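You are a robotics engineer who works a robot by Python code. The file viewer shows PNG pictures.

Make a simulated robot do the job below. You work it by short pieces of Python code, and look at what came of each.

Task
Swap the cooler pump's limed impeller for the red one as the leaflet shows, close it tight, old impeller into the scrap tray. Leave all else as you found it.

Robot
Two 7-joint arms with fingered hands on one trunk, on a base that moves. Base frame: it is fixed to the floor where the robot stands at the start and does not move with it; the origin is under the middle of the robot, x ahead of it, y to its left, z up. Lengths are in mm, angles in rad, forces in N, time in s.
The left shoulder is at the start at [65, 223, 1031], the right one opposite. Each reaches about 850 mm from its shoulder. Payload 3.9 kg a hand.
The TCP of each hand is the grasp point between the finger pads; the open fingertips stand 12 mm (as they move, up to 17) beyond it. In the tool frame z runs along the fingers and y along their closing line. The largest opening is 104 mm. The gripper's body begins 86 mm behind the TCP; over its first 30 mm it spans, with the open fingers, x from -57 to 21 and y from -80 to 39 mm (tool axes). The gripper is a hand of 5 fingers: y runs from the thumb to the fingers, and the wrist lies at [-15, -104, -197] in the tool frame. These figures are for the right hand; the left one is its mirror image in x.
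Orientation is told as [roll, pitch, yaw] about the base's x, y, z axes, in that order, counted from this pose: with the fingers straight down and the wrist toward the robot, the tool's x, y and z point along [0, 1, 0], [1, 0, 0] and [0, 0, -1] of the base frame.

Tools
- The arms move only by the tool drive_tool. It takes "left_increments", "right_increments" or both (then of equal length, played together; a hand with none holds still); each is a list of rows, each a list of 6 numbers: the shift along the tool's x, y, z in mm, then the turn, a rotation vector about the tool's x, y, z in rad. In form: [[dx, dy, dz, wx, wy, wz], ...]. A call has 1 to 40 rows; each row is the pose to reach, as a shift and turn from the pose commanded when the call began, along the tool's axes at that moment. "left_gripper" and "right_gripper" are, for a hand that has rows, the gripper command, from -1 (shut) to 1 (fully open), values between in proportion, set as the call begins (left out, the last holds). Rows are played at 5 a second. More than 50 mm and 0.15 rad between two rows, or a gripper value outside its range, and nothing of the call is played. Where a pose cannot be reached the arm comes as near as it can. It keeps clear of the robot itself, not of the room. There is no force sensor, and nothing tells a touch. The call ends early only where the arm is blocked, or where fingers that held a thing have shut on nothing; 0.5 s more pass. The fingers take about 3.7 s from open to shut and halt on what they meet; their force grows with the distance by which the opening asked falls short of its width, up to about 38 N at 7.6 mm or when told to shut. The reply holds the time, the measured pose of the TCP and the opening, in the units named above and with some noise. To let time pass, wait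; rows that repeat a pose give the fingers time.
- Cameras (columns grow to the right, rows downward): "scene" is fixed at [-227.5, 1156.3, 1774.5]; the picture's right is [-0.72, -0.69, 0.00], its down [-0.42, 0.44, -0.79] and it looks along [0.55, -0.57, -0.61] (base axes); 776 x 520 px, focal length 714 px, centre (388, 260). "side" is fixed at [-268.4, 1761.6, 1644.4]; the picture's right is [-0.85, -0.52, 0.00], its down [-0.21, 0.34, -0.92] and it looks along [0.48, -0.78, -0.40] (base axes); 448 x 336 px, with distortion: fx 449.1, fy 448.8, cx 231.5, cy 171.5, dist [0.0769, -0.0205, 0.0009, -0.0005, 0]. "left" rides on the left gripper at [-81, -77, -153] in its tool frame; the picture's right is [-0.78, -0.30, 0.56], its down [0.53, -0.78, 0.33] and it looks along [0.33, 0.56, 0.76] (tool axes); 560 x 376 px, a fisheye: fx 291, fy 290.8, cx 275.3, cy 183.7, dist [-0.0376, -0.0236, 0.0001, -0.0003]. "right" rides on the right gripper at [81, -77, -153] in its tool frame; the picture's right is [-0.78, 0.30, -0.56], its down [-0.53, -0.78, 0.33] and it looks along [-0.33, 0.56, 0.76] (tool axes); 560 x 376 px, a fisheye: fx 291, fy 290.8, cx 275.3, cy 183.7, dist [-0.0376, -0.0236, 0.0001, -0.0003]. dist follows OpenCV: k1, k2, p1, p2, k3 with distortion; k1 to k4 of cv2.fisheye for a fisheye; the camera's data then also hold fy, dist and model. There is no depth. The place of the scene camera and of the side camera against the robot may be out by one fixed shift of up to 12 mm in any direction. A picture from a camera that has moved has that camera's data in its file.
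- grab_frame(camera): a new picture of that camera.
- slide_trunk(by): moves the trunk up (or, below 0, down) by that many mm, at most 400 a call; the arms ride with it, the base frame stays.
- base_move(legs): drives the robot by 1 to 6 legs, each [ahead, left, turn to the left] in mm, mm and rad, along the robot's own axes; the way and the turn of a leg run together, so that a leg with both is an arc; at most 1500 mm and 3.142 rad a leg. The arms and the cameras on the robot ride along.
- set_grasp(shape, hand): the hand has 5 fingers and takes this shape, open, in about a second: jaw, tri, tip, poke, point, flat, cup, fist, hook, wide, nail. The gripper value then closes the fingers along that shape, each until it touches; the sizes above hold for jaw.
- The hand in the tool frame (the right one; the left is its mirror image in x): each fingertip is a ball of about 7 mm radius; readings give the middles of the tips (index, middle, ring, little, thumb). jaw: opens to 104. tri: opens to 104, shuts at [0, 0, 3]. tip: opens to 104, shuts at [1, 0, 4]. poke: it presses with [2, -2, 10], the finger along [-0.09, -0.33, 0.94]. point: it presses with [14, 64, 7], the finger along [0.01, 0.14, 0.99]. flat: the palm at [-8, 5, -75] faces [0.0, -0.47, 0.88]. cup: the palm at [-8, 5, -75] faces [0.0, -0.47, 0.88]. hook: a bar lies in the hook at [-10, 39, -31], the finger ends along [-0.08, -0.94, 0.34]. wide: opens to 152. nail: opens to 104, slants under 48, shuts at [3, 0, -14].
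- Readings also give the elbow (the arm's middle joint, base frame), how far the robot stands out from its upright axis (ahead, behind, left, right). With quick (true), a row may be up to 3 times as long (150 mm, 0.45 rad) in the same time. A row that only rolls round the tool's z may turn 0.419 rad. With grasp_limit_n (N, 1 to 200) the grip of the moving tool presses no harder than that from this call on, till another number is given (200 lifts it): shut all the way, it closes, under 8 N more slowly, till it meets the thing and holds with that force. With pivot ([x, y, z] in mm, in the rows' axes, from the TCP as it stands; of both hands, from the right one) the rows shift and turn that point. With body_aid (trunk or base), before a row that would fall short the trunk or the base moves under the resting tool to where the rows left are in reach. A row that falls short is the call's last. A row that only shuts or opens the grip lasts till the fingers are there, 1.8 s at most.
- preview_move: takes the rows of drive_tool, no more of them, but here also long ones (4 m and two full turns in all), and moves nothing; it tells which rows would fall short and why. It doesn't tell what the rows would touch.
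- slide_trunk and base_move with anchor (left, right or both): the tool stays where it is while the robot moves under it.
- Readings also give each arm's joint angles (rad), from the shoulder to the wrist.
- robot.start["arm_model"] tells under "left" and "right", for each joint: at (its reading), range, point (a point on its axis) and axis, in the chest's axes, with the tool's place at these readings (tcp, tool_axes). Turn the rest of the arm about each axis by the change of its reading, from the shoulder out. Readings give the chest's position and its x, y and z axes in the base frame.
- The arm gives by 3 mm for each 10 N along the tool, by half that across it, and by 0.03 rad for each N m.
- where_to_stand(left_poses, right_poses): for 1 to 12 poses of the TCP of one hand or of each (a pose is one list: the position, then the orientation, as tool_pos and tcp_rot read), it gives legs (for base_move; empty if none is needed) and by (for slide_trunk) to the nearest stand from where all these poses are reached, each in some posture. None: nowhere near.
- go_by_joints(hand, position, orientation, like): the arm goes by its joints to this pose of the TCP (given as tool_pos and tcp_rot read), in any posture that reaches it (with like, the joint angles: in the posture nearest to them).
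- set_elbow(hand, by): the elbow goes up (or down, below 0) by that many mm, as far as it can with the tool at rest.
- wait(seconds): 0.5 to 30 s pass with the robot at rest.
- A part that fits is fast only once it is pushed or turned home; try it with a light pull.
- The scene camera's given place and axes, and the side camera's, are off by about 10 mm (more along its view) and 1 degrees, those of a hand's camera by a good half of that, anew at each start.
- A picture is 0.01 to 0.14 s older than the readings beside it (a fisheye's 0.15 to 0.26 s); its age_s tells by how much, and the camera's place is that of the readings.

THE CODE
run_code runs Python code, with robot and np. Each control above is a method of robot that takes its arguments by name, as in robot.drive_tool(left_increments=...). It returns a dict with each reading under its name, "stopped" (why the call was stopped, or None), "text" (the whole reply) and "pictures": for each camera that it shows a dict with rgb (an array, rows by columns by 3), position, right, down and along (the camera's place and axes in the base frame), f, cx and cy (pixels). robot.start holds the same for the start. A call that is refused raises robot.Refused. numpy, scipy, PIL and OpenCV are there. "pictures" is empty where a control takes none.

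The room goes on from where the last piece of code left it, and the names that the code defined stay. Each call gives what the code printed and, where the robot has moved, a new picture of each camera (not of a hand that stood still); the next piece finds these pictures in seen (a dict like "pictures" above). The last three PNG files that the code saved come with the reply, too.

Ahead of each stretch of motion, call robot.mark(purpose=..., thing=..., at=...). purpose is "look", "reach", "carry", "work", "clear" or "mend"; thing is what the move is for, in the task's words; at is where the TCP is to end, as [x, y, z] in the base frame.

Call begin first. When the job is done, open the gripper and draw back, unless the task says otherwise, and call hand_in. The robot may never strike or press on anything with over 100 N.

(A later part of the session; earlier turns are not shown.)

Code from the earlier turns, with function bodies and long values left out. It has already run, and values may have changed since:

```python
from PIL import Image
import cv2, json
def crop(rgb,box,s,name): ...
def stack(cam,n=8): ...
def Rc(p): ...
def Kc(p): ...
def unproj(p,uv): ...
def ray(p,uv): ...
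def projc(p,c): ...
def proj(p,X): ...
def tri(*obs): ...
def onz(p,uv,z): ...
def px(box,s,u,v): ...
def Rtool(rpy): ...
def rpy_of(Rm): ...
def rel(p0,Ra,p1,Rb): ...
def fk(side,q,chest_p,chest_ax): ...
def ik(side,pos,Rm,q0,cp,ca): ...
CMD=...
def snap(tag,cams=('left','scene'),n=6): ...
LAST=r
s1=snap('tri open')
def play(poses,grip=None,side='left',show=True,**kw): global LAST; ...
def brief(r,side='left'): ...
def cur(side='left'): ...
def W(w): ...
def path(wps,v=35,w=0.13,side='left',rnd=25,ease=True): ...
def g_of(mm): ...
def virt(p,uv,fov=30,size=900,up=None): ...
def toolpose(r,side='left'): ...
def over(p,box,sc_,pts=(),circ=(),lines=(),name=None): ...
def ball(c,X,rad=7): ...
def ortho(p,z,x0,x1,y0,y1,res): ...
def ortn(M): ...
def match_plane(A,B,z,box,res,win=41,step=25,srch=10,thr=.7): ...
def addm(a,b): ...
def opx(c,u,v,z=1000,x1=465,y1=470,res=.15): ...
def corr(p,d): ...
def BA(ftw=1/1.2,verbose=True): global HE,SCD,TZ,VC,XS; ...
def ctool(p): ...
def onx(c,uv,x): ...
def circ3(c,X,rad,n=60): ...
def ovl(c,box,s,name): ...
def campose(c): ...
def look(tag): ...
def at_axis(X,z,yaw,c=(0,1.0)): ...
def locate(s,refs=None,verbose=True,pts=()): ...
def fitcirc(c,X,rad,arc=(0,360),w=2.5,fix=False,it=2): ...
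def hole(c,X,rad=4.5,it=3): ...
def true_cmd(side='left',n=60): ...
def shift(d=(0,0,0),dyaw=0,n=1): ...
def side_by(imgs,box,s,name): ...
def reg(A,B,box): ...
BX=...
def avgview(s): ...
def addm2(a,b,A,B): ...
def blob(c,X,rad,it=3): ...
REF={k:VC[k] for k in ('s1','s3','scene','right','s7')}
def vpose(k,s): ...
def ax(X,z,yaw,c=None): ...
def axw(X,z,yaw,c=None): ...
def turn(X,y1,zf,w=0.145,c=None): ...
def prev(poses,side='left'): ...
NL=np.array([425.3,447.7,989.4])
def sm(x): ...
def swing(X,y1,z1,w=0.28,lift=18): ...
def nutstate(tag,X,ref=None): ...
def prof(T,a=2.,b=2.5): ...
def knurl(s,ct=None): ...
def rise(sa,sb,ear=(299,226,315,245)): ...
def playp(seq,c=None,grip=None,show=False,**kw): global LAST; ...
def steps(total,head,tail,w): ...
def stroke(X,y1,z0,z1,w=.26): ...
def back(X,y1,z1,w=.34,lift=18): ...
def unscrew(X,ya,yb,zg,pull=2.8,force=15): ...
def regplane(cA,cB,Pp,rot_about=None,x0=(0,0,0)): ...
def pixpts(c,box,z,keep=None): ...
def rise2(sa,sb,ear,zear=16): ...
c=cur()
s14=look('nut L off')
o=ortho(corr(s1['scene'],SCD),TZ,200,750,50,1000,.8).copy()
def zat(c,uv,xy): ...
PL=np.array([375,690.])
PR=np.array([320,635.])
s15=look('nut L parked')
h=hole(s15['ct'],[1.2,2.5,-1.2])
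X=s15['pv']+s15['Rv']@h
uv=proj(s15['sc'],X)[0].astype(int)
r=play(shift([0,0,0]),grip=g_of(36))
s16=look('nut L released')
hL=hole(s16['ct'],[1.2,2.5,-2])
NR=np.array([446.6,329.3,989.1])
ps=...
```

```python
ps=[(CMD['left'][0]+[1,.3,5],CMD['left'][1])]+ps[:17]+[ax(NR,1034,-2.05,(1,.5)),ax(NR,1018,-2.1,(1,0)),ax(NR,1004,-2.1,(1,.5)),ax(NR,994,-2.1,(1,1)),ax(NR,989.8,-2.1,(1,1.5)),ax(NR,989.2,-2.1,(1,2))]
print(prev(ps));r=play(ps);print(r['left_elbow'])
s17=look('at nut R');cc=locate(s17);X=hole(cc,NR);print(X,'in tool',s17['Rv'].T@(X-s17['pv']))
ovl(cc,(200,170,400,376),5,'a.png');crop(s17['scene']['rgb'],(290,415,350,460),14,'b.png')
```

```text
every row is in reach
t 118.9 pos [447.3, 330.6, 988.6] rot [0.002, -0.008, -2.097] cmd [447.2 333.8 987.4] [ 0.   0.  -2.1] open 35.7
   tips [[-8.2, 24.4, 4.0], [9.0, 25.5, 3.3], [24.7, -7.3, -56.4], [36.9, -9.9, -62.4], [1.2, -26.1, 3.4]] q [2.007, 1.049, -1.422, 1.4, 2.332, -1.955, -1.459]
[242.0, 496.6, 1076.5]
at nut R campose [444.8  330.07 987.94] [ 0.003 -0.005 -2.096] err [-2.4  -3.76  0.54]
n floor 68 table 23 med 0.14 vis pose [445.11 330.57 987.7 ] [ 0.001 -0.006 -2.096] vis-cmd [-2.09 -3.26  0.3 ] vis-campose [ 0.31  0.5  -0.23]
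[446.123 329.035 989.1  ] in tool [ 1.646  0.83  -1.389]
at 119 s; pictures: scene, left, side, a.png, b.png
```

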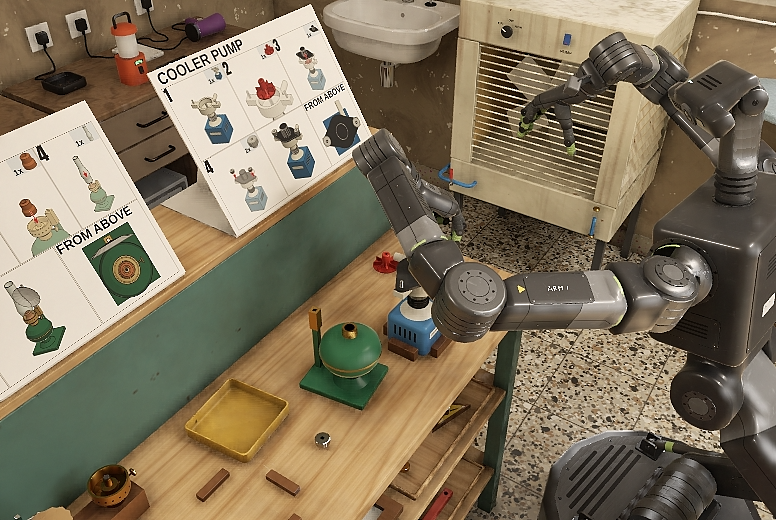

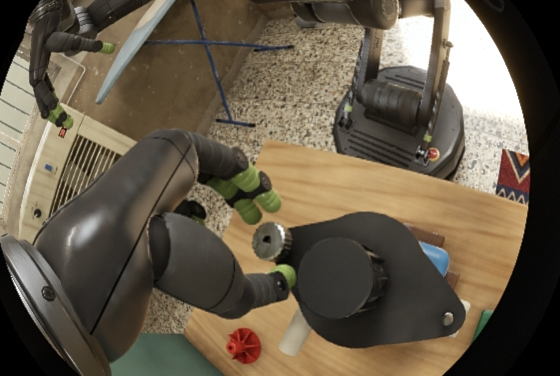

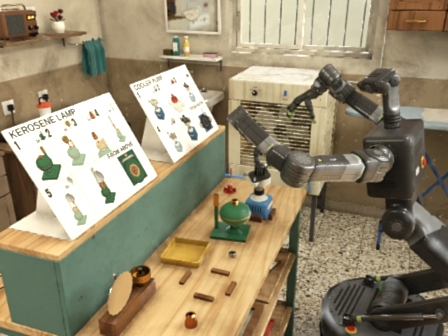

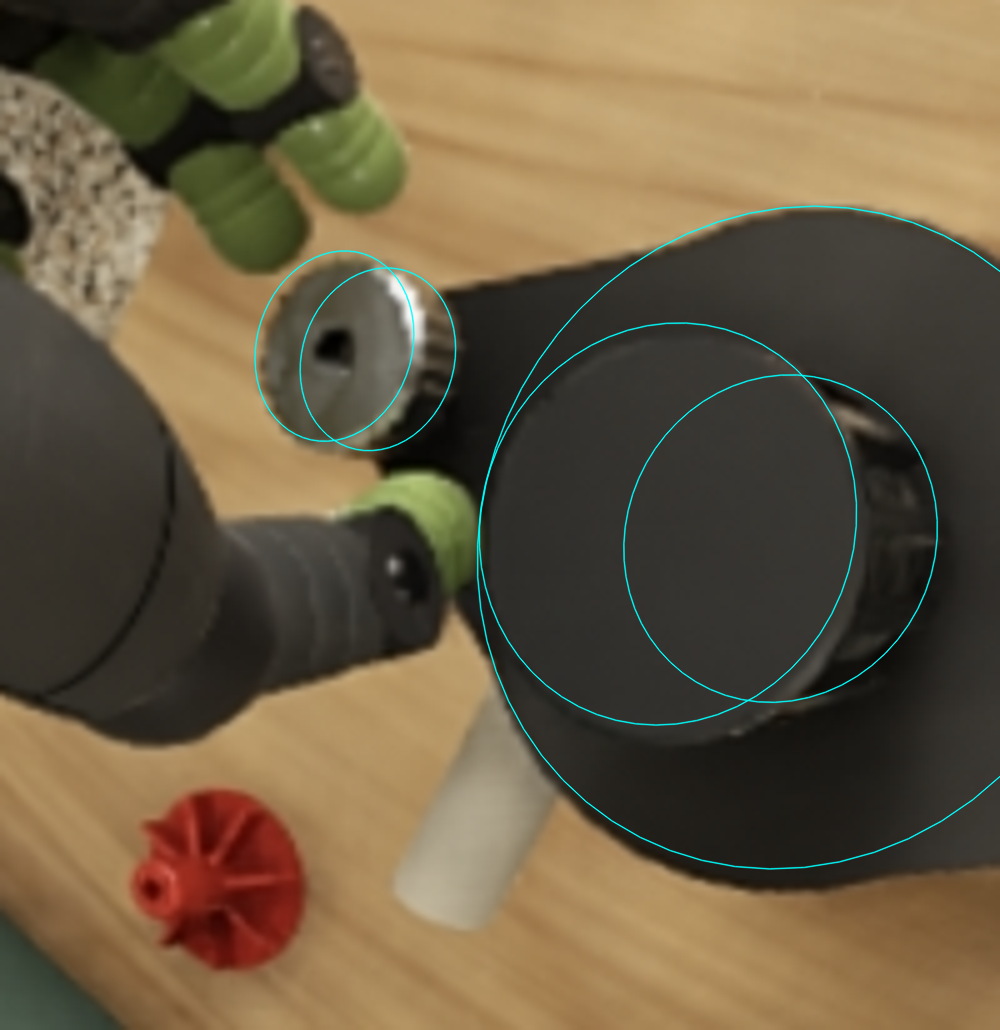

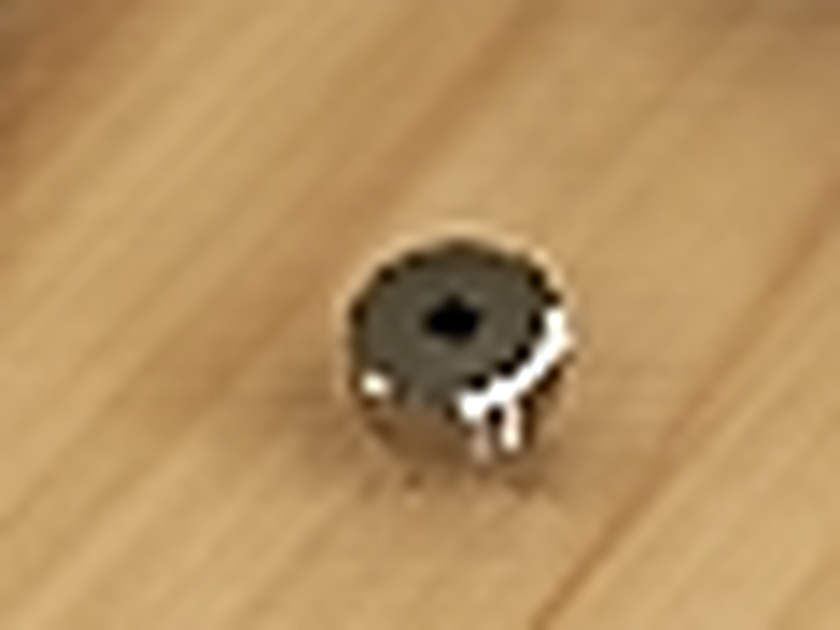

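```python
REF['s17']=s17['cv']
r=play(shift([1.1,1.6,.3])*2,grip=g_of(27),show=False)
r=play(shift(),grip=-1,grasp_limit_n=22)
sR0=look('grip R');cc=locate(sR0);print(hole(cc,NR),hole(sR0['ct'],[1.2,2.5,-1]))
robot.mark(purpose='work',thing='unscrew the right cover nut',at=[447,329,993])
ps=turn(NR,1.04,lambda s:989.2+.4*s,w=.148);t=prev(ps);print(t);assert 'every' in t
r=play(ps);print(r['left_elbow']);turnsR=.5
sR1=nutstate('stroke1 R',NR)
play(shift(),grip=g_of(35),show=False)
sR1o=look('open');cc=locate(sR1o);print(hole(cc,NR),hole(sR1o['ct'],[1.2,2.5,-1]))
playp(back(NR,-2.1,989.5),show=True);print(LAST['left_elbow'])
sR2o=look('open start');cc=locate(sR2o);print(hole(cc,NR),hole(sR2o['ct'],[1.2,2.5,-1]))
side_by([sR0['left']['rgb'],sR1['left']['rgb']],(230,180,330,290),7,'a.png')
side_by([sR1o['left']['rgb'],sR2o['left']['rgb']],(200,140,360,320),4.5,'b.png')
```

```text
t 120.7 pos [447.2, 334.4, 989.6] rot [0.002, -0.008, -2.097] cmd [448.3 335.4 987.7] [ 0.   0.  -2.1] open 21.3
   tips [[-8.1, 15.8, 2.8], [9.7, 17.9, 3.2], [25.9, -6.6, -59.7], [36.1, -7.0, -65.8], [-0.9, -13.4, 2.1]] q [2.009, 1.045, -1.422, 1.389, 2.33, -1.96, -1.464]
grip R campose [446.05 331.74 987.63] [ 0.002 -0.006 -2.096] err [-2.24 -3.69 -0.07]
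n floor 276 table 32 med 0.08 vis pose [446.43 332.6  988.57] [ 0.001 -0.006 -2.096] vis-cmd [-1.87 -2.83  0.87] vis-campose [0.38 0.86 0.94]
[446.951 329.32  989.1  ] [ 1.823  2.337 -1.   ]
every row is in reach
t 125.7 pos [446.3, 326.6, 990.4] rot [-0.006, 0.001, 1.044] cmd [446.8 328.8 987.8] [0.   0.   1.04] open 18.8
   tips [[-9.1, 15.3, 3.7], [8.6, 16.3, 3.3], [25.3, -5.0, -66.6], [37.9, -4.2, -70.0], [-0.9, -13.4, 2.1]] q [2.382, 1.035, -1.752, 2.093, 1.405, -2.002, 1.925]
[218.0, 496.5, 1131.9]
stroke1 R campose [446.29 326.5  990.3 ] [-0.004 -0.001  1.044] err [-0.48 -2.25  2.5 ]
   z lag behind free pose -0.75 nut in tool(z=-1) [ 1.172  1.325 -1.   ]
open campose [446.14 327.02 989.85] [-0.003 -0.001  1.042] err [-0.63 -1.73  2.05]
n floor 11 table 304 med 0.2 vis pose [445.21 326.34 989.18] [-0.002 -0.     1.041] vis-cmd [-1.56 -2.41  1.38] vis-campose [-0.93 -0.68 -0.66]
[445.483 329.097 989.1  ] [ 0.549  1.969 -1.   ]
t 130.7 pos [446.3, 333.2, 989.1] rot [0.001, 0.002, -2.105] cmd [447.3 334.5 987.7] [ 0.   0.  -2.1] open 35.3
   tips [[-9.5, 25.6, 4.3], [9.0, 24.9, 4.1], [24.8, -6.8, -55.0], [36.5, -8.0, -62.2], [0.4, -26.2, 2.9]] q [2.192, 1.047, -1.7, 1.398, 2.412, -1.89, -1.541]
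[231.4, 497.1, 1103.9]
open start campose [443.76 330.85 989.88] [ 0.001 -0.    -2.105] err [-3.56 -3.61  2.18]
n floor 320 table 41 med 0.18 vis pose [445.79 331.09 989.36] [-0.001 -0.005 -2.1  ] vis-cmd [-1.54 -3.36  1.66] vis-campose [ 2.02  0.24 -0.52]
[446.297 326.928 989.1  ] [ 1.819  2.685 -1.   ]
at 131 s; pictures: scene, side, a.png, b.png
```

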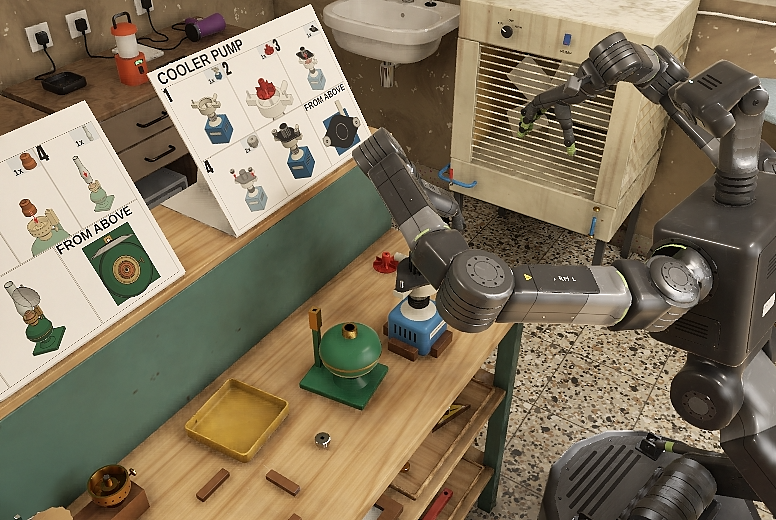

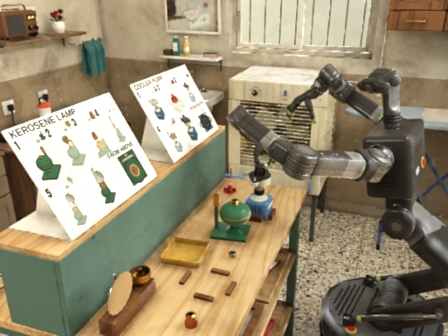

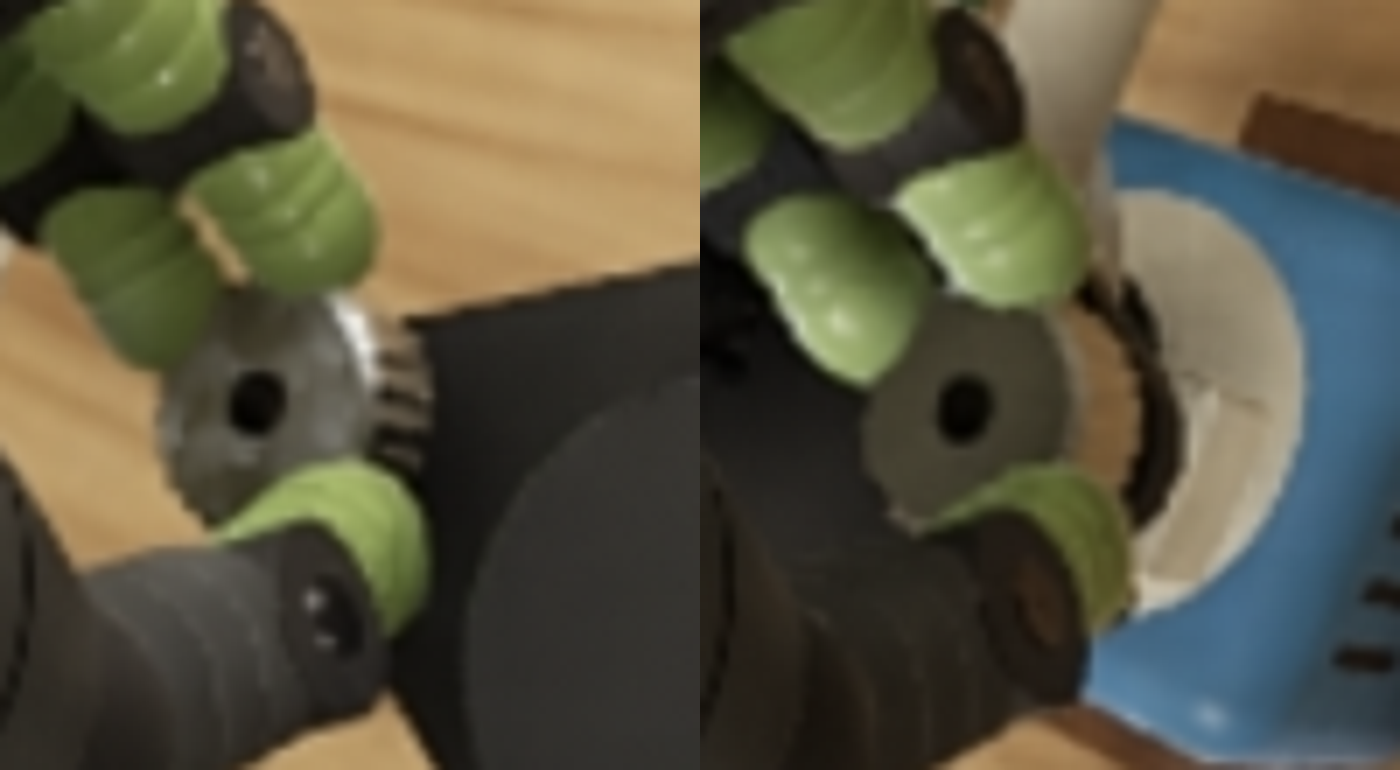

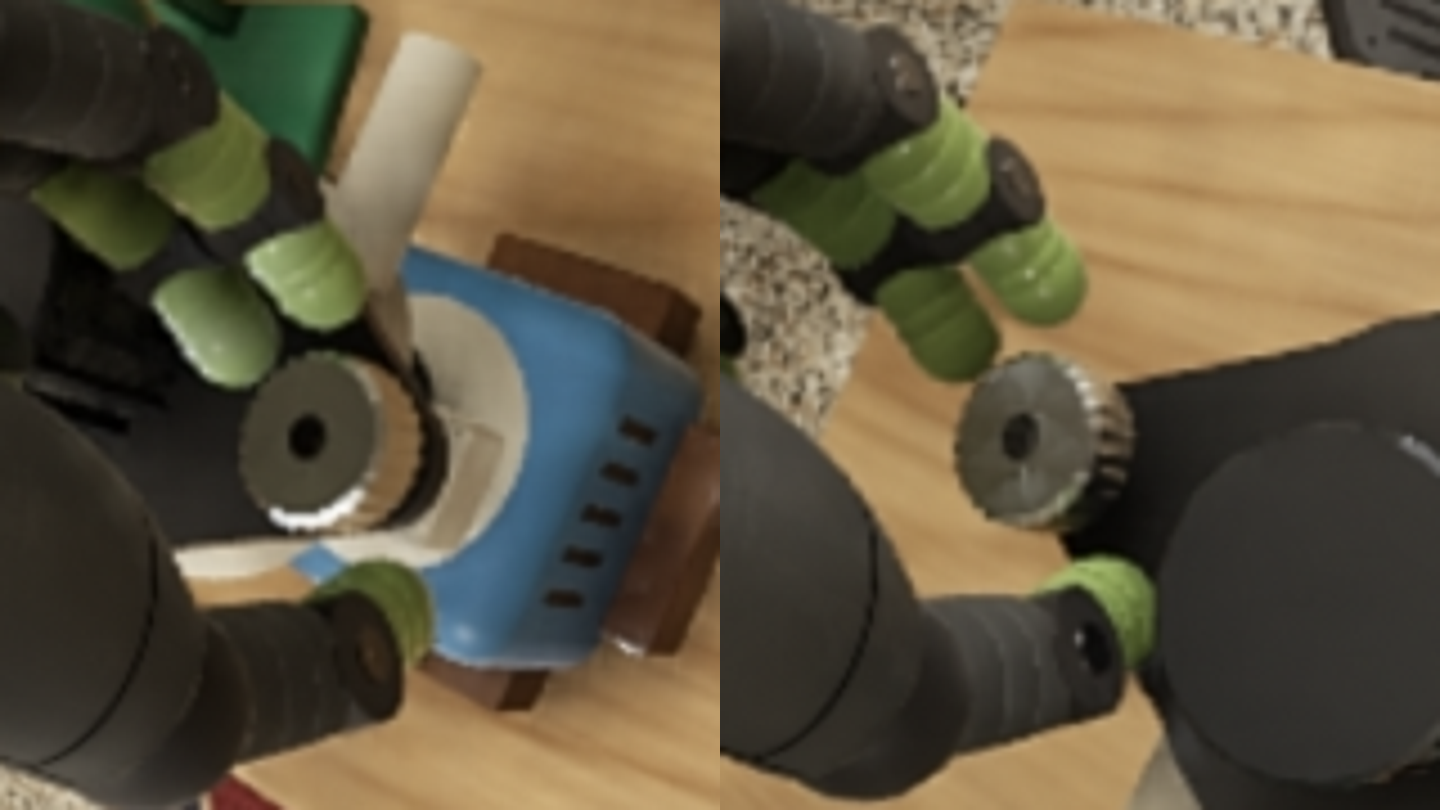

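```python
for s in (s16,s17,sR1,sR1o,sR2o): print(s['tag'],[reg(s1['scene']['rgb'],s['scene']['rgb'],BX[k])[0] for k in('earL','body')])
def grip(force=15,d=None):
    if d is None: r=play(shift(),grip=-1,grasp_limit_n=force,show=False)
    else: r=play(shift(d)*7,grip=-1,grasp_limit_n=force,show=False)
    sg=look('grip');locate(sg);print('  open',r['left_opening'],'nut in tool',hole(sg['ct'],[1.2,2.5,-1]),r['left_fingertips'][:2],r['left_fingertips'][4]);assert r['left_opening']>15;return sg
NRc=NR+[0.5,0,0];zg=988.6;SR=[]
for i in range(2):
    sg=grip(15,[.5,0,-.8] if i==0 else None);print('  nutR',hole(sg['cv'],NR))
    r=playp(stroke(NRc,1.04,zg+.2,zg+.5),show=True);turnsR+=.5
    se=nutstate('stroke R',NR);SR.append((sg,se));zg+=.4
    play(shift(),grip=g_of(35),show=False);playp(back(NRc,-2.1,zg))
side_by([sg['left']['rgb'],se['left']['rgb']],(230,180,330,290),7,'a.png')
```

```text
nut L released [array([-0.75,  0.14]), array([-0.61,  0.04])]
at nut R [array([-0.61,  0.26]), array([-0.64,  0.12])]
stroke1 R [array([-0.56,  0.13]), array([-0.52,  0.12])]
open [array([-0.66,  0.1 ]), array([-0.53,  0.12])]
open start [array([-0.75,  0.08]), array([-0.52,  0.12])]
grip campose [445.91 332.03 989.23] [ 0.001 -0.001 -2.099] err [-1.92 -2.42  2.33]
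n floor 278 table 54 med 0.13 vis pose [445.78 331.64 988.62] [-0.001 -0.001 -2.101] vis-cmd [-2.05 -2.81  1.72] vis-campose [-0.13 -0.4  -0.6 ]
  open 19.2 nut in tool [ 2.147  3.38  -1.   ] [[-8.8, 17.1, 4.2], [9.7, 17.8, 3.8]] [-0.8, -15.3, 2.7]
  nutR [446.043 327.252 989.1  ]
t 137.1 pos [446.0, 327.4, 988.5] rot [-0.002, 0.0, 1.04] cmd [447.3 328.8 987.3] [0.   0.   1.04] open 19.0
   tips [[-8.6, 16.5, 2.7], [9.7, 17.8, 3.8], [25.4, -4.3, -65.9], [37.4, -5.1, -70.9], [-0.8, -15.3, 2.7]] q [2.527, 1.014, -1.932, 2.094, 1.454, -1.918, 1.937]
stroke R campose [446.47 326.74 987.98] [-0.003 -0.     1.041] err [-0.8  -2.01  0.68]
   z lag behind free pose 0.86 nut in tool(z=-1) [ 1.884  2.747 -1.   ]
grip campose [447.09 331.38 988.67] [ 0.    -0.007 -2.098] err [-0.74 -3.07  1.47]
n floor 275 table 46 med 0.13 vis pose [445.63 331.71 988.34] [-0.002 -0.007 -2.098] vis-cmd [-2.2  -2.74  1.14] vis-campose [-1.46  0.33 -0.34]
  open 19.7 nut in tool [ 2.224  2.786 -1.   ] [[-8.1, 15.0, 4.2], [8.5, 17.9, 4.4]] [0.1, -14.7, 3.1]
  nutR [446.209 328.    989.1  ]
t 147.5 pos [447.3, 326.3, 990.0] rot [0.003, 0.0, 1.037] cmd [447.3 328.8 987.7] [0.   0.   1.04] open 18.9
   tips [[-8.1, 15.0, 4.2], [8.5, 17.9, 4.4], [24.6, -4.3, -64.9], [36.9, -5.4, -70.8], [0.1, -14.7, 3.1]] q [2.534, 1.012, -1.937, 2.091, 1.457, -1.918, 1.932]
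stroke R campose [447.41 326.22 988.38] [0.003 0.001 1.038] err [ 0.14 -2.53  0.68]
   z lag behind free pose 0.31 nut in tool(z=-1) [ 2.163  2.682 -1.   ]
at 152 s; pictures: scene, side, a.png
```

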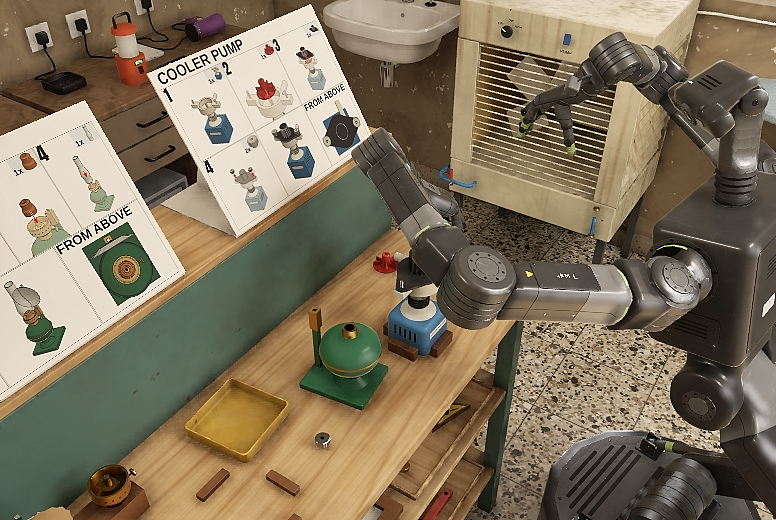

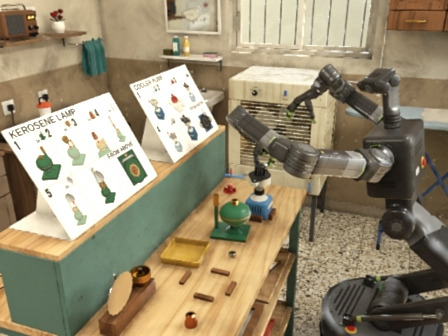

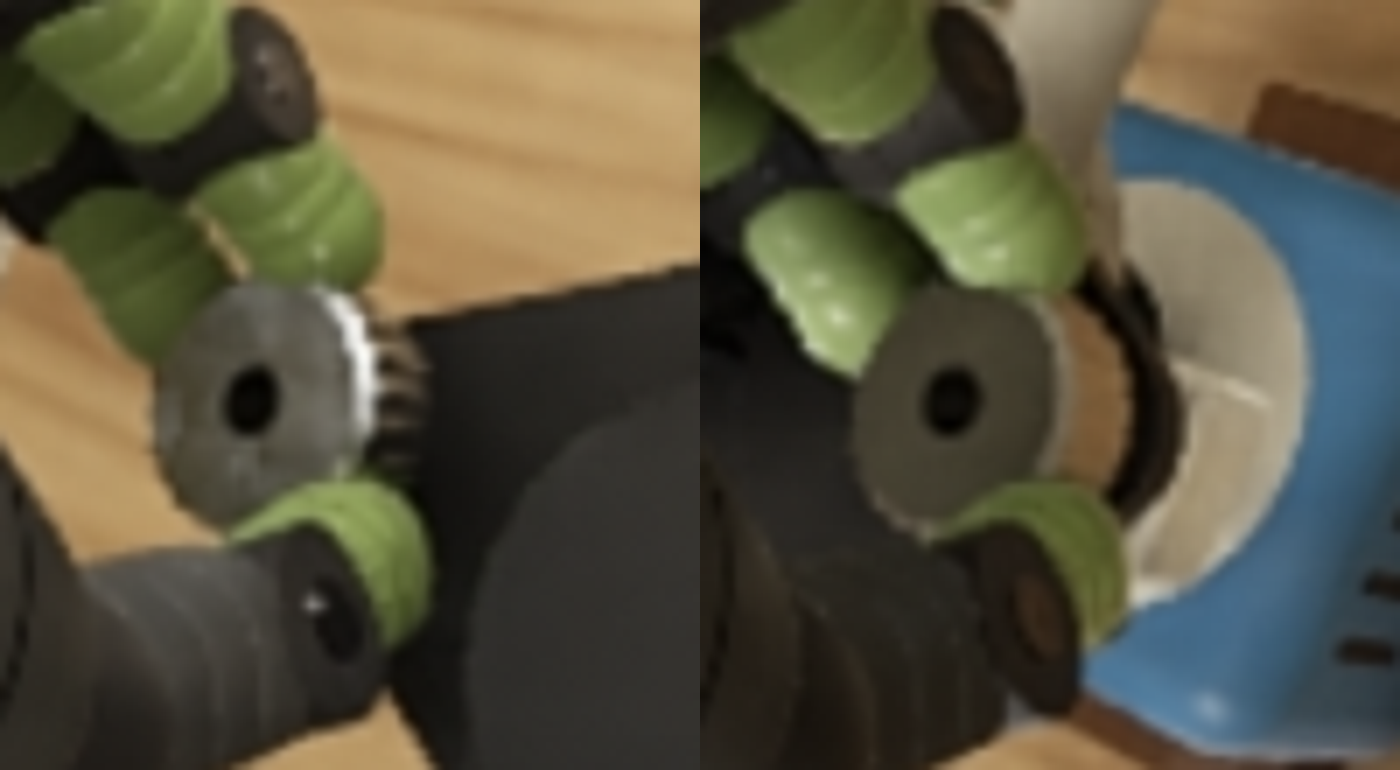

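```python
print(prev([ax(NRc,zg,-2.2),ax(NRc,zg,-2.3)]))
for i in range(5):
    sg=grip(15);print('  nutR',hole(sg['cv'],NR))
    turnsR+=(1.04-cur()[5])/6.283
    r=playp(stroke(NRc,1.04,zg+.2,zg+.5+(3.2 if i==4 else 0)),show=False)
    se=nutstate('stroke R %.2f'%turnsR,NR);SR.append((sg,se));zg+=.45
    print('  rise',rise2(sR1,se,(292,222,300,255),zear=17))
    if i<4: play(shift(),grip=g_of(35),show=False);playp(back(NRc,-2.3,zg))
brief(r)
side_by([SR[-2][1]['left']['rgb'],se['left']['rgb']],(230,180,330,290),7,'a.png')
side_by([SR[-2][1]['scene']['rgb'],se['scene']['rgb']],(410,225,460,275),14,'b.png')
```

```text
every row is in reach
grip campose [445.53 332.07 987.58] [-0.005 -0.003 -2.104] err [-2.3  -2.38 -0.02]
n floor 269 table 46 med 0.14 vis pose [445.9  331.86 988.32] [-0.005 -0.004 -2.102] vis-cmd [-1.92 -2.59  0.72] vis-campose [ 0.38 -0.21  0.75]
  open 19.1 nut in tool [ 2.501  3.888 -1.   ] [[-8.8, 17.3, 4.2], [9.5, 19.2, 3.4]] [-0.2, -13.9, 3.7]
  nutR [446.148 327.071 989.1  ]
stroke R 2.00 campose [447.25 326.16 989.93] [-0.001  0.003  1.037] err [-0.02 -2.59  1.83]
   z lag behind free pose 0.48 nut in tool(z=-1) [ 2.467  2.906 -1.   ]
  rise [ 2.06 -0.98 -6.66  0.24]
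grip campose [445.84 331.8  990.23] [ 0.003 -0.011 -2.3  ] err [-2.55 -2.54  2.18]
n floor 194 table 50 med 0.16 vis pose [446.43 331.06 989.33] [ 0.    -0.009 -2.3  ] vis-cmd [-1.96 -3.27  1.28] vis-campose [ 0.59 -0.73 -0.9 ]
  open 20.4 nut in tool [ 1.921  2.737 -1.   ] [[-8.9, 17.1, 4.6], [8.7, 18.2, 3.9]] [-0.9, -16.1, 2.5]
  nutR [446.141 326.781 989.1  ]
stroke R 2.53 campose [446.71 327.27 989.48] [0.001 0.003 1.034] err [-0.56 -1.48  0.93]
   z lag behind free pose 0.66 nut in tool(z=-1) [ 2.02   1.839 -1.   ]
  rise [ 2.26 -1.22 -6.02  0.25]
grip campose [446.3  331.55 990.56] [-0.001 -0.008 -2.302] err [-2.09 -2.79  2.06]
n floor 212 table 55 med 0.14 vis pose [446.47 331.17 990.  ] [-0.001 -0.007 -2.301] vis-cmd [-1.92 -3.17  1.5 ] vis-campose [ 0.17 -0.38 -0.56]
  open 19.4 nut in tool [ 1.617  3.169 -1.   ] [[-9.0, 18.6, 4.7], [8.6, 18.6, 3.7]] [1.1, -14.6, 2.3]
  nutR [445.703 326.262 989.1  ]
stroke R 3.06 campose [447.28 326.71 990.67] [0.001 0.002 1.041] err [ 0.01 -2.04  1.67]
   z lag behind free pose -0.24 nut in tool(z=-1) [ 1.578  2.612 -1.   ]
  rise [ 2.54 -0.95 -6.75  0.26]
grip campose [445.59 331.27 989.52] [ 0.    -0.008 -2.303] err [-2.8  -3.07  0.57]
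n floor 200 table 50 med 0.14 vis pose [445.99 331.08 990.43] [-0.002 -0.008 -2.302] vis-cmd [-2.4  -3.26  1.48] vis-campose [ 0.4  -0.19  0.91]
  open 18.5 nut in tool [ 2.815  2.611 -1.   ] [[-9.7, 15.2, 3.8], [8.6, 17.6, 3.7]] [-0.1, -15.3, 2.1]
  nutR [446.533 325.45  989.1  ]
stroke R 3.59 campose [446.14 327.09 990.45] [-0.002  0.002  1.038] err [-1.13 -1.66  1.  ]
   z lag behind free pose 0.62 nut in tool(z=-1) [ 2.574  2.402 -1.   ]
  rise [ 3.23 -1.17 -5.36  0.26]
grip campose [445.66 331.49 990.26] [-0.001 -0.007 -2.302] err [-2.73 -2.85  0.86]
n floor 212 table 59 med 0.16 vis pose [446.08 331.86 990.55] [-0.004 -0.006 -2.301] vis-cmd [-2.31 -2.48  1.15] vis-campose [0.42 0.37 0.29]
  open 17.9 nut in tool [ 2.833  4.223 -1.   ] [[-8.7, 15.9, 3.6], [8.7, 19.1, 2.5]] [0.5, -12.4, 2.7]
  nutR [445.558 324.917 989.1  ]
stroke R 4.13 campose [446.58 327.5  992.83] [-0.003  0.001  1.042] err [-0.69 -1.25 -0.27]
   z lag behind free pose 1.38 nut in tool(z=-1) [ 2.936  4.142 -1.   ]
  rise [  7.58  -0.48 -25.28   0.29]
t 200.9 pos [446.4, 326.6, 994.2] rot [-0.005, 0.002, 1.039] cmd [447.3 328.8 993.1] [0.   0.   1.04] open 17.5
   tips [[-8.7, 15.9, 3.6], [9.8, 19.6, 3.7], [25.1, -5.0, -65.9], [37.4, -5.5, -69.6], [0.5, -12.4, 2.7]] q [2.545, 1.012, -1.936, 2.086, 1.463, -1.918, 1.927]
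at 201 s; pictures: scene, left, side, a.png, b.png
```

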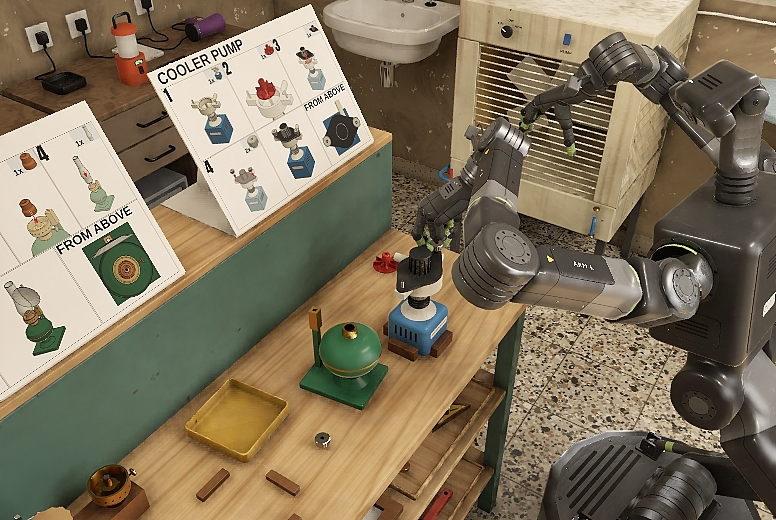

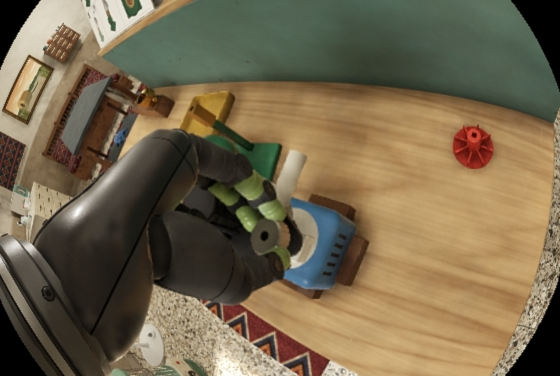

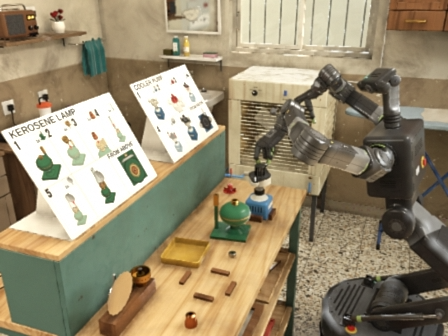

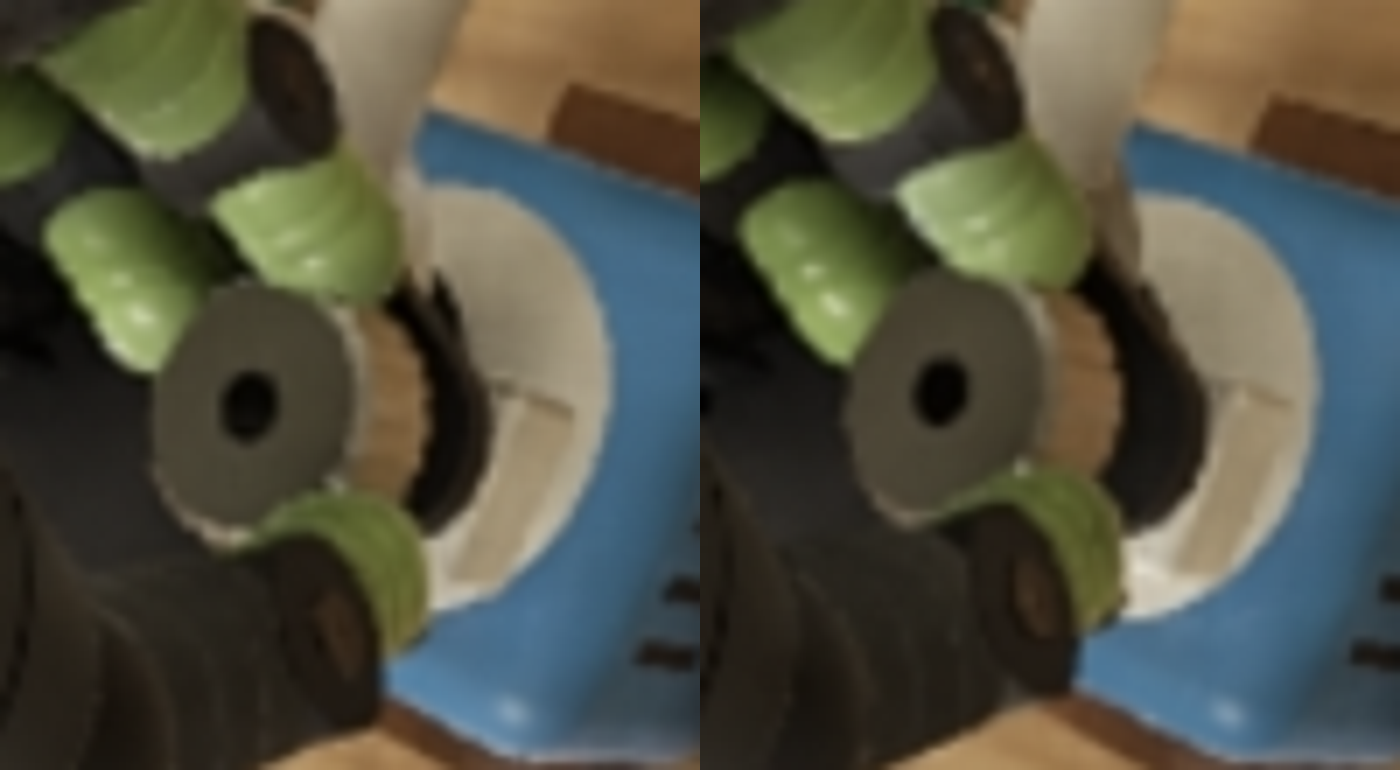

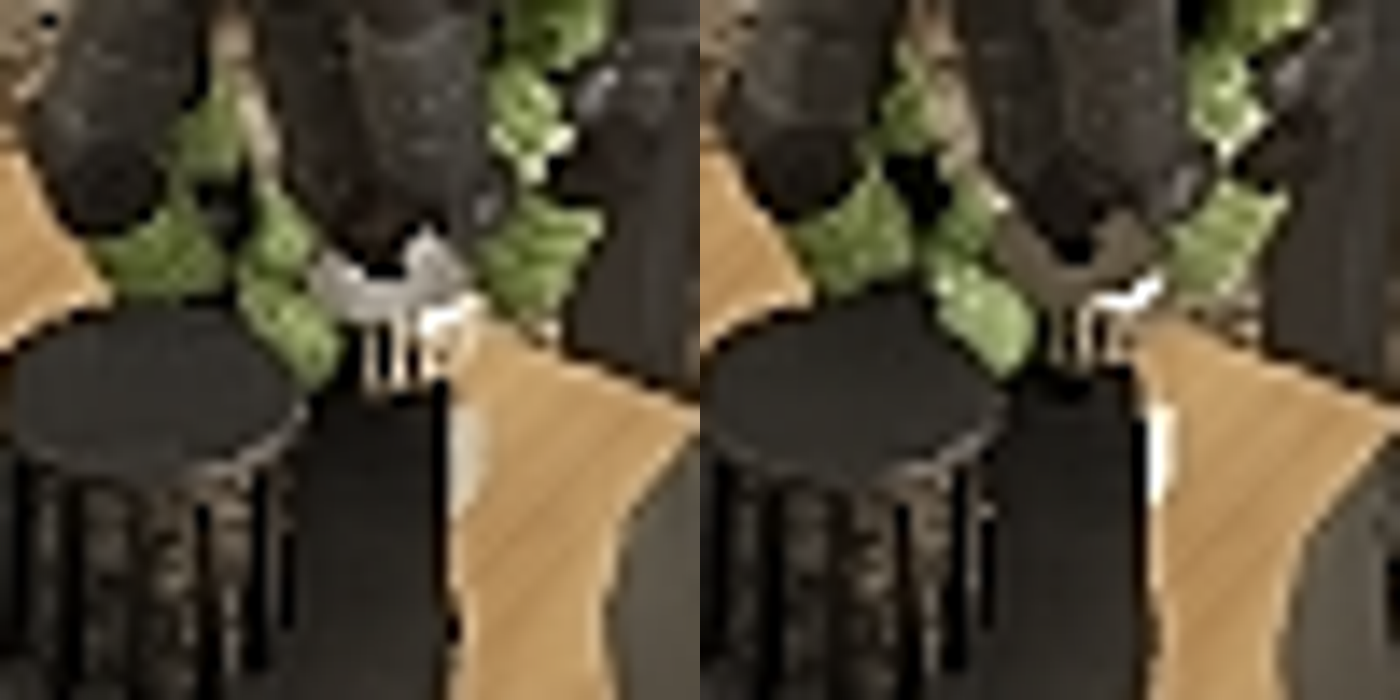

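```python
tcR=true_cmd('right',30)
def play2(pl,pr,gl=None,gr=None,**kw):
    global LAST
    n=max(len(pl),len(pr));pl=pl+[pl[-1]]*(n-len(pl));pr=pr+[pr[-1]]*(n-len(pr));a={}
    for side,ps,g in(('left',pl,gl),('right',pr,gr)):
        p0,Ra=CMD[side];a[side+'_increments']=[[float(x) for x in rel(p0,Ra,p,Rm)] for p,Rm in ps]
        if g is not None: a[side+'_gripper']=float(g)
    if kw.pop('preview',False): return robot.preview_move(**{k:v for k,v in a.items() if 'incr' in k})['text']
    r=robot.drive_tool(**a,**kw);LAST=r
    if r['stopped']: print('STOPPED',r['text']);raise RuntimeError(r['stopped'])
    for side,ps in(('left',pl),('right',pr)): CMD[side]=(np.array(ps[-1][0],float),ps[-1][1]);brief(r,side)
    return r
def pathfrom(pose,wps,side='left',**kw):
    old=CMD[side];CMD[side]=pose
    try: return path(wps,side=side,**kw)
    finally: CMD[side]=old
CAP=np.array([435.6,388.2,1009.7])
c=cur();pl=[(c[:3]+[0,0,z],CMD['left'][1]) for z in(3,8,15,24)]
pl+=pathfrom(pl[-1],[axw([440,335],1052,1.0),axw([350,500],1040,.7),axw(PR,930,.35),axw(PR,826,.3)],v=36,w=.145,rnd=60)
pl+=[ax(PR,z,0.3) for z in (820,816.5,814.9,814.6)]
pr=[CMD['right']]*6+path([[435,250,1095,.55],[435.6,388.2,1055,.95]],side='right',v=28,rnd=80)
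print(len(pl),len(pr));print(np.array([np.r_[p,rpy_of(R_)[2]] for p,R_ in pl]).round(1))
print(play2(pl,pr,preview=True))
q=np.array(LAST['right_joint angles']);cp=np.array(LAST['chest position']);ca=LAST['chest axes'];print(cp,ca)
for p,Rm in pr[6:]+[(np.array([435.6,388.2,1000]),Rtool([0,0,.95]))]:
    q,e=ik('right',p,Rm,q,cp,ca)
print(q,e,fk('right',q,cp,ca)[2].round())
```

```text
true cmd [ 435.854   10.693 1089.377] [ 0.006 -0.001  0.002] rms 0.38793626915397467 diff [-1.146 -0.807  0.477]
24 22
[[ 447.3  328.8  996.1    1. ]
 [ 447.3  328.8 1001.1    1. ]
 [ 447.3  328.8 1008.1    1. ]
 [ 447.3  328.8 1017.1    1. ]
 [ 444.4  331.  1030.2    1. ]
 [ 433.2  347.9 1045.3    1. ]
 [ 416.4  377.5 1046.9    0.9]
 [ 400.   407.3 1044.9    0.9]
 [ 383.6  437.2 1042.7    0.8]
 [ 367.7  467.1 1039.3    0.8]
 [ 354.3  497.1 1030.2    0.7]
 [ 344.1  525.9 1015.2    0.6]
 [ 337.2  552.6  995.2    0.6]
 [ 331.3  578.7  974.1    0.5]
 [ 325.5  604.   951.9    0.4]
 [ 321.   623.7  924.6    0.4]
 [ 318.7  634.1  892.4    0.3]
 [ 318.4  635.4  858.3    0.3]
 [ 318.3  635.4  835.6    0.3]
 [ 318.3  635.4  824.2    0.3]
 [ 318.3  635.4  818.2    0.3]
 [ 318.3  635.4  814.7    0.3]
 [ 318.3  635.4  813.1    0.3]
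 [ 318.3  635.4  812.8    0.3]]
right hand would fall short: row 16, 17, 18, 19, 20, 21, 22, 23, 24 (row 16: the arm would meet the robot's body; short by 9.0 mm and 0.017 rad; no clear posture reaches the last pose from here; it does with the base 71.0 mm ahead and 71.0 to the left and the trunk moved by 150.0; with body_aid the robot looks for a place from which the rows are in reach)
left fingertips at the last pose, as now bent (base frame): [[336.0, 630.0, 810.0], [333.0, 648.0, 810.0], [307.0, 657.0, 880.0], [301.0, 668.0, 884.0], [305.0, 630.0, 811.0]]
right fingertips at the last pose, as now bent (base frame): [[463.0, 438.0, 1052.0], [477.0, 429.0, 1051.0], [491.0, 419.0, 1055.0], [502.0, 409.0, 1074.0], [400.0, 339.0, 1053.0]]
[  27.2    1.  1038.6] [[0.9809, -0.0001, -0.1947], [-0.0001, 1.0, -0.001], [0.1947, 0.001, 0.9809]]
[ 2.209 -0.381 -1.571  1.094 -1.51   0.947 -2.493] 67.05080439696823 [[  65. -155. 1031.]
 [  65. -224. 1031.]
 [ 148. -187. 1070.]
 [ 333.  -84. 1159.]
 [ 360.   11. 1171.]
 [ 377.  215. 1180.]
 [ 397.  248. 1140.]]
at 201 s; pictures: scene, side
```

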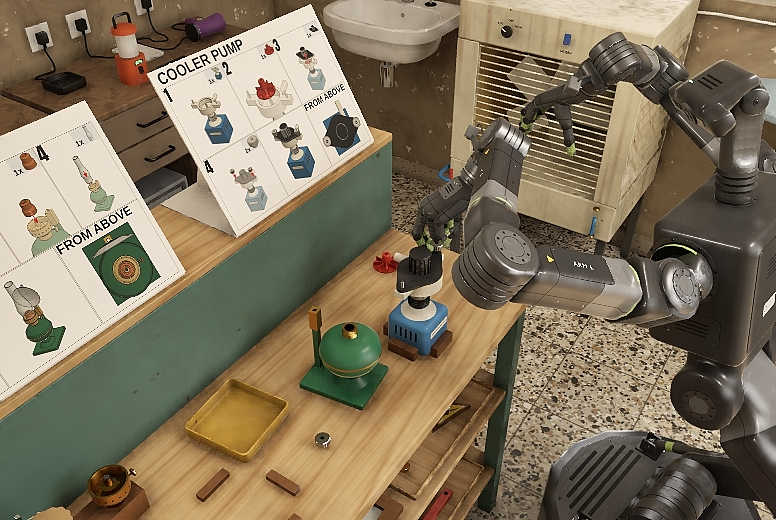

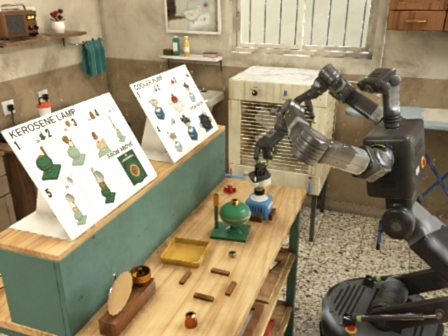

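```python
robot.mark(purpose='carry',thing='right cover nut, to the bench',at=[320,635,815])
t=prev(pl);print(t);assert 'every' in t
r=play(pl);print(r['left_elbow'])
s18=look('nut R parked');print(hole(s18['ct'],[1.2,2.5,-2.5]))
crop(s18['scene']['rgb'],(380,230,460,310),12,'a.png');crop(s18['left']['rgb'],(180,130,340,300),6,'b.png')
```

```text
every row is in reach
t 205.8 pos [317.7, 634.0, 816.0] rot [-0.001, 0.0, 0.3] cmd [318.3 635.4 812.8] [0.  0.  0.3] open 17.9
   tips [[-8.7, 15.9, 3.6], [8.4, 19.7, 3.7], [25.1, -5.0, -65.9], [37.4, -5.5, -69.6], [0.5, -12.4, 2.7]] q [2.496, 2.152, -1.929, 1.817, 1.267, -1.276, -0.019]
[-51.9, 507.8, 917.4]
nut R parked campose [318.84 632.6  814.76] [ 0.    -0.001  0.301] err [ 0.52 -2.78  1.96]
[ 2.303  3.702 -2.5  ]
at 206 s; pictures: scene, left, side, a.png, b.png
```

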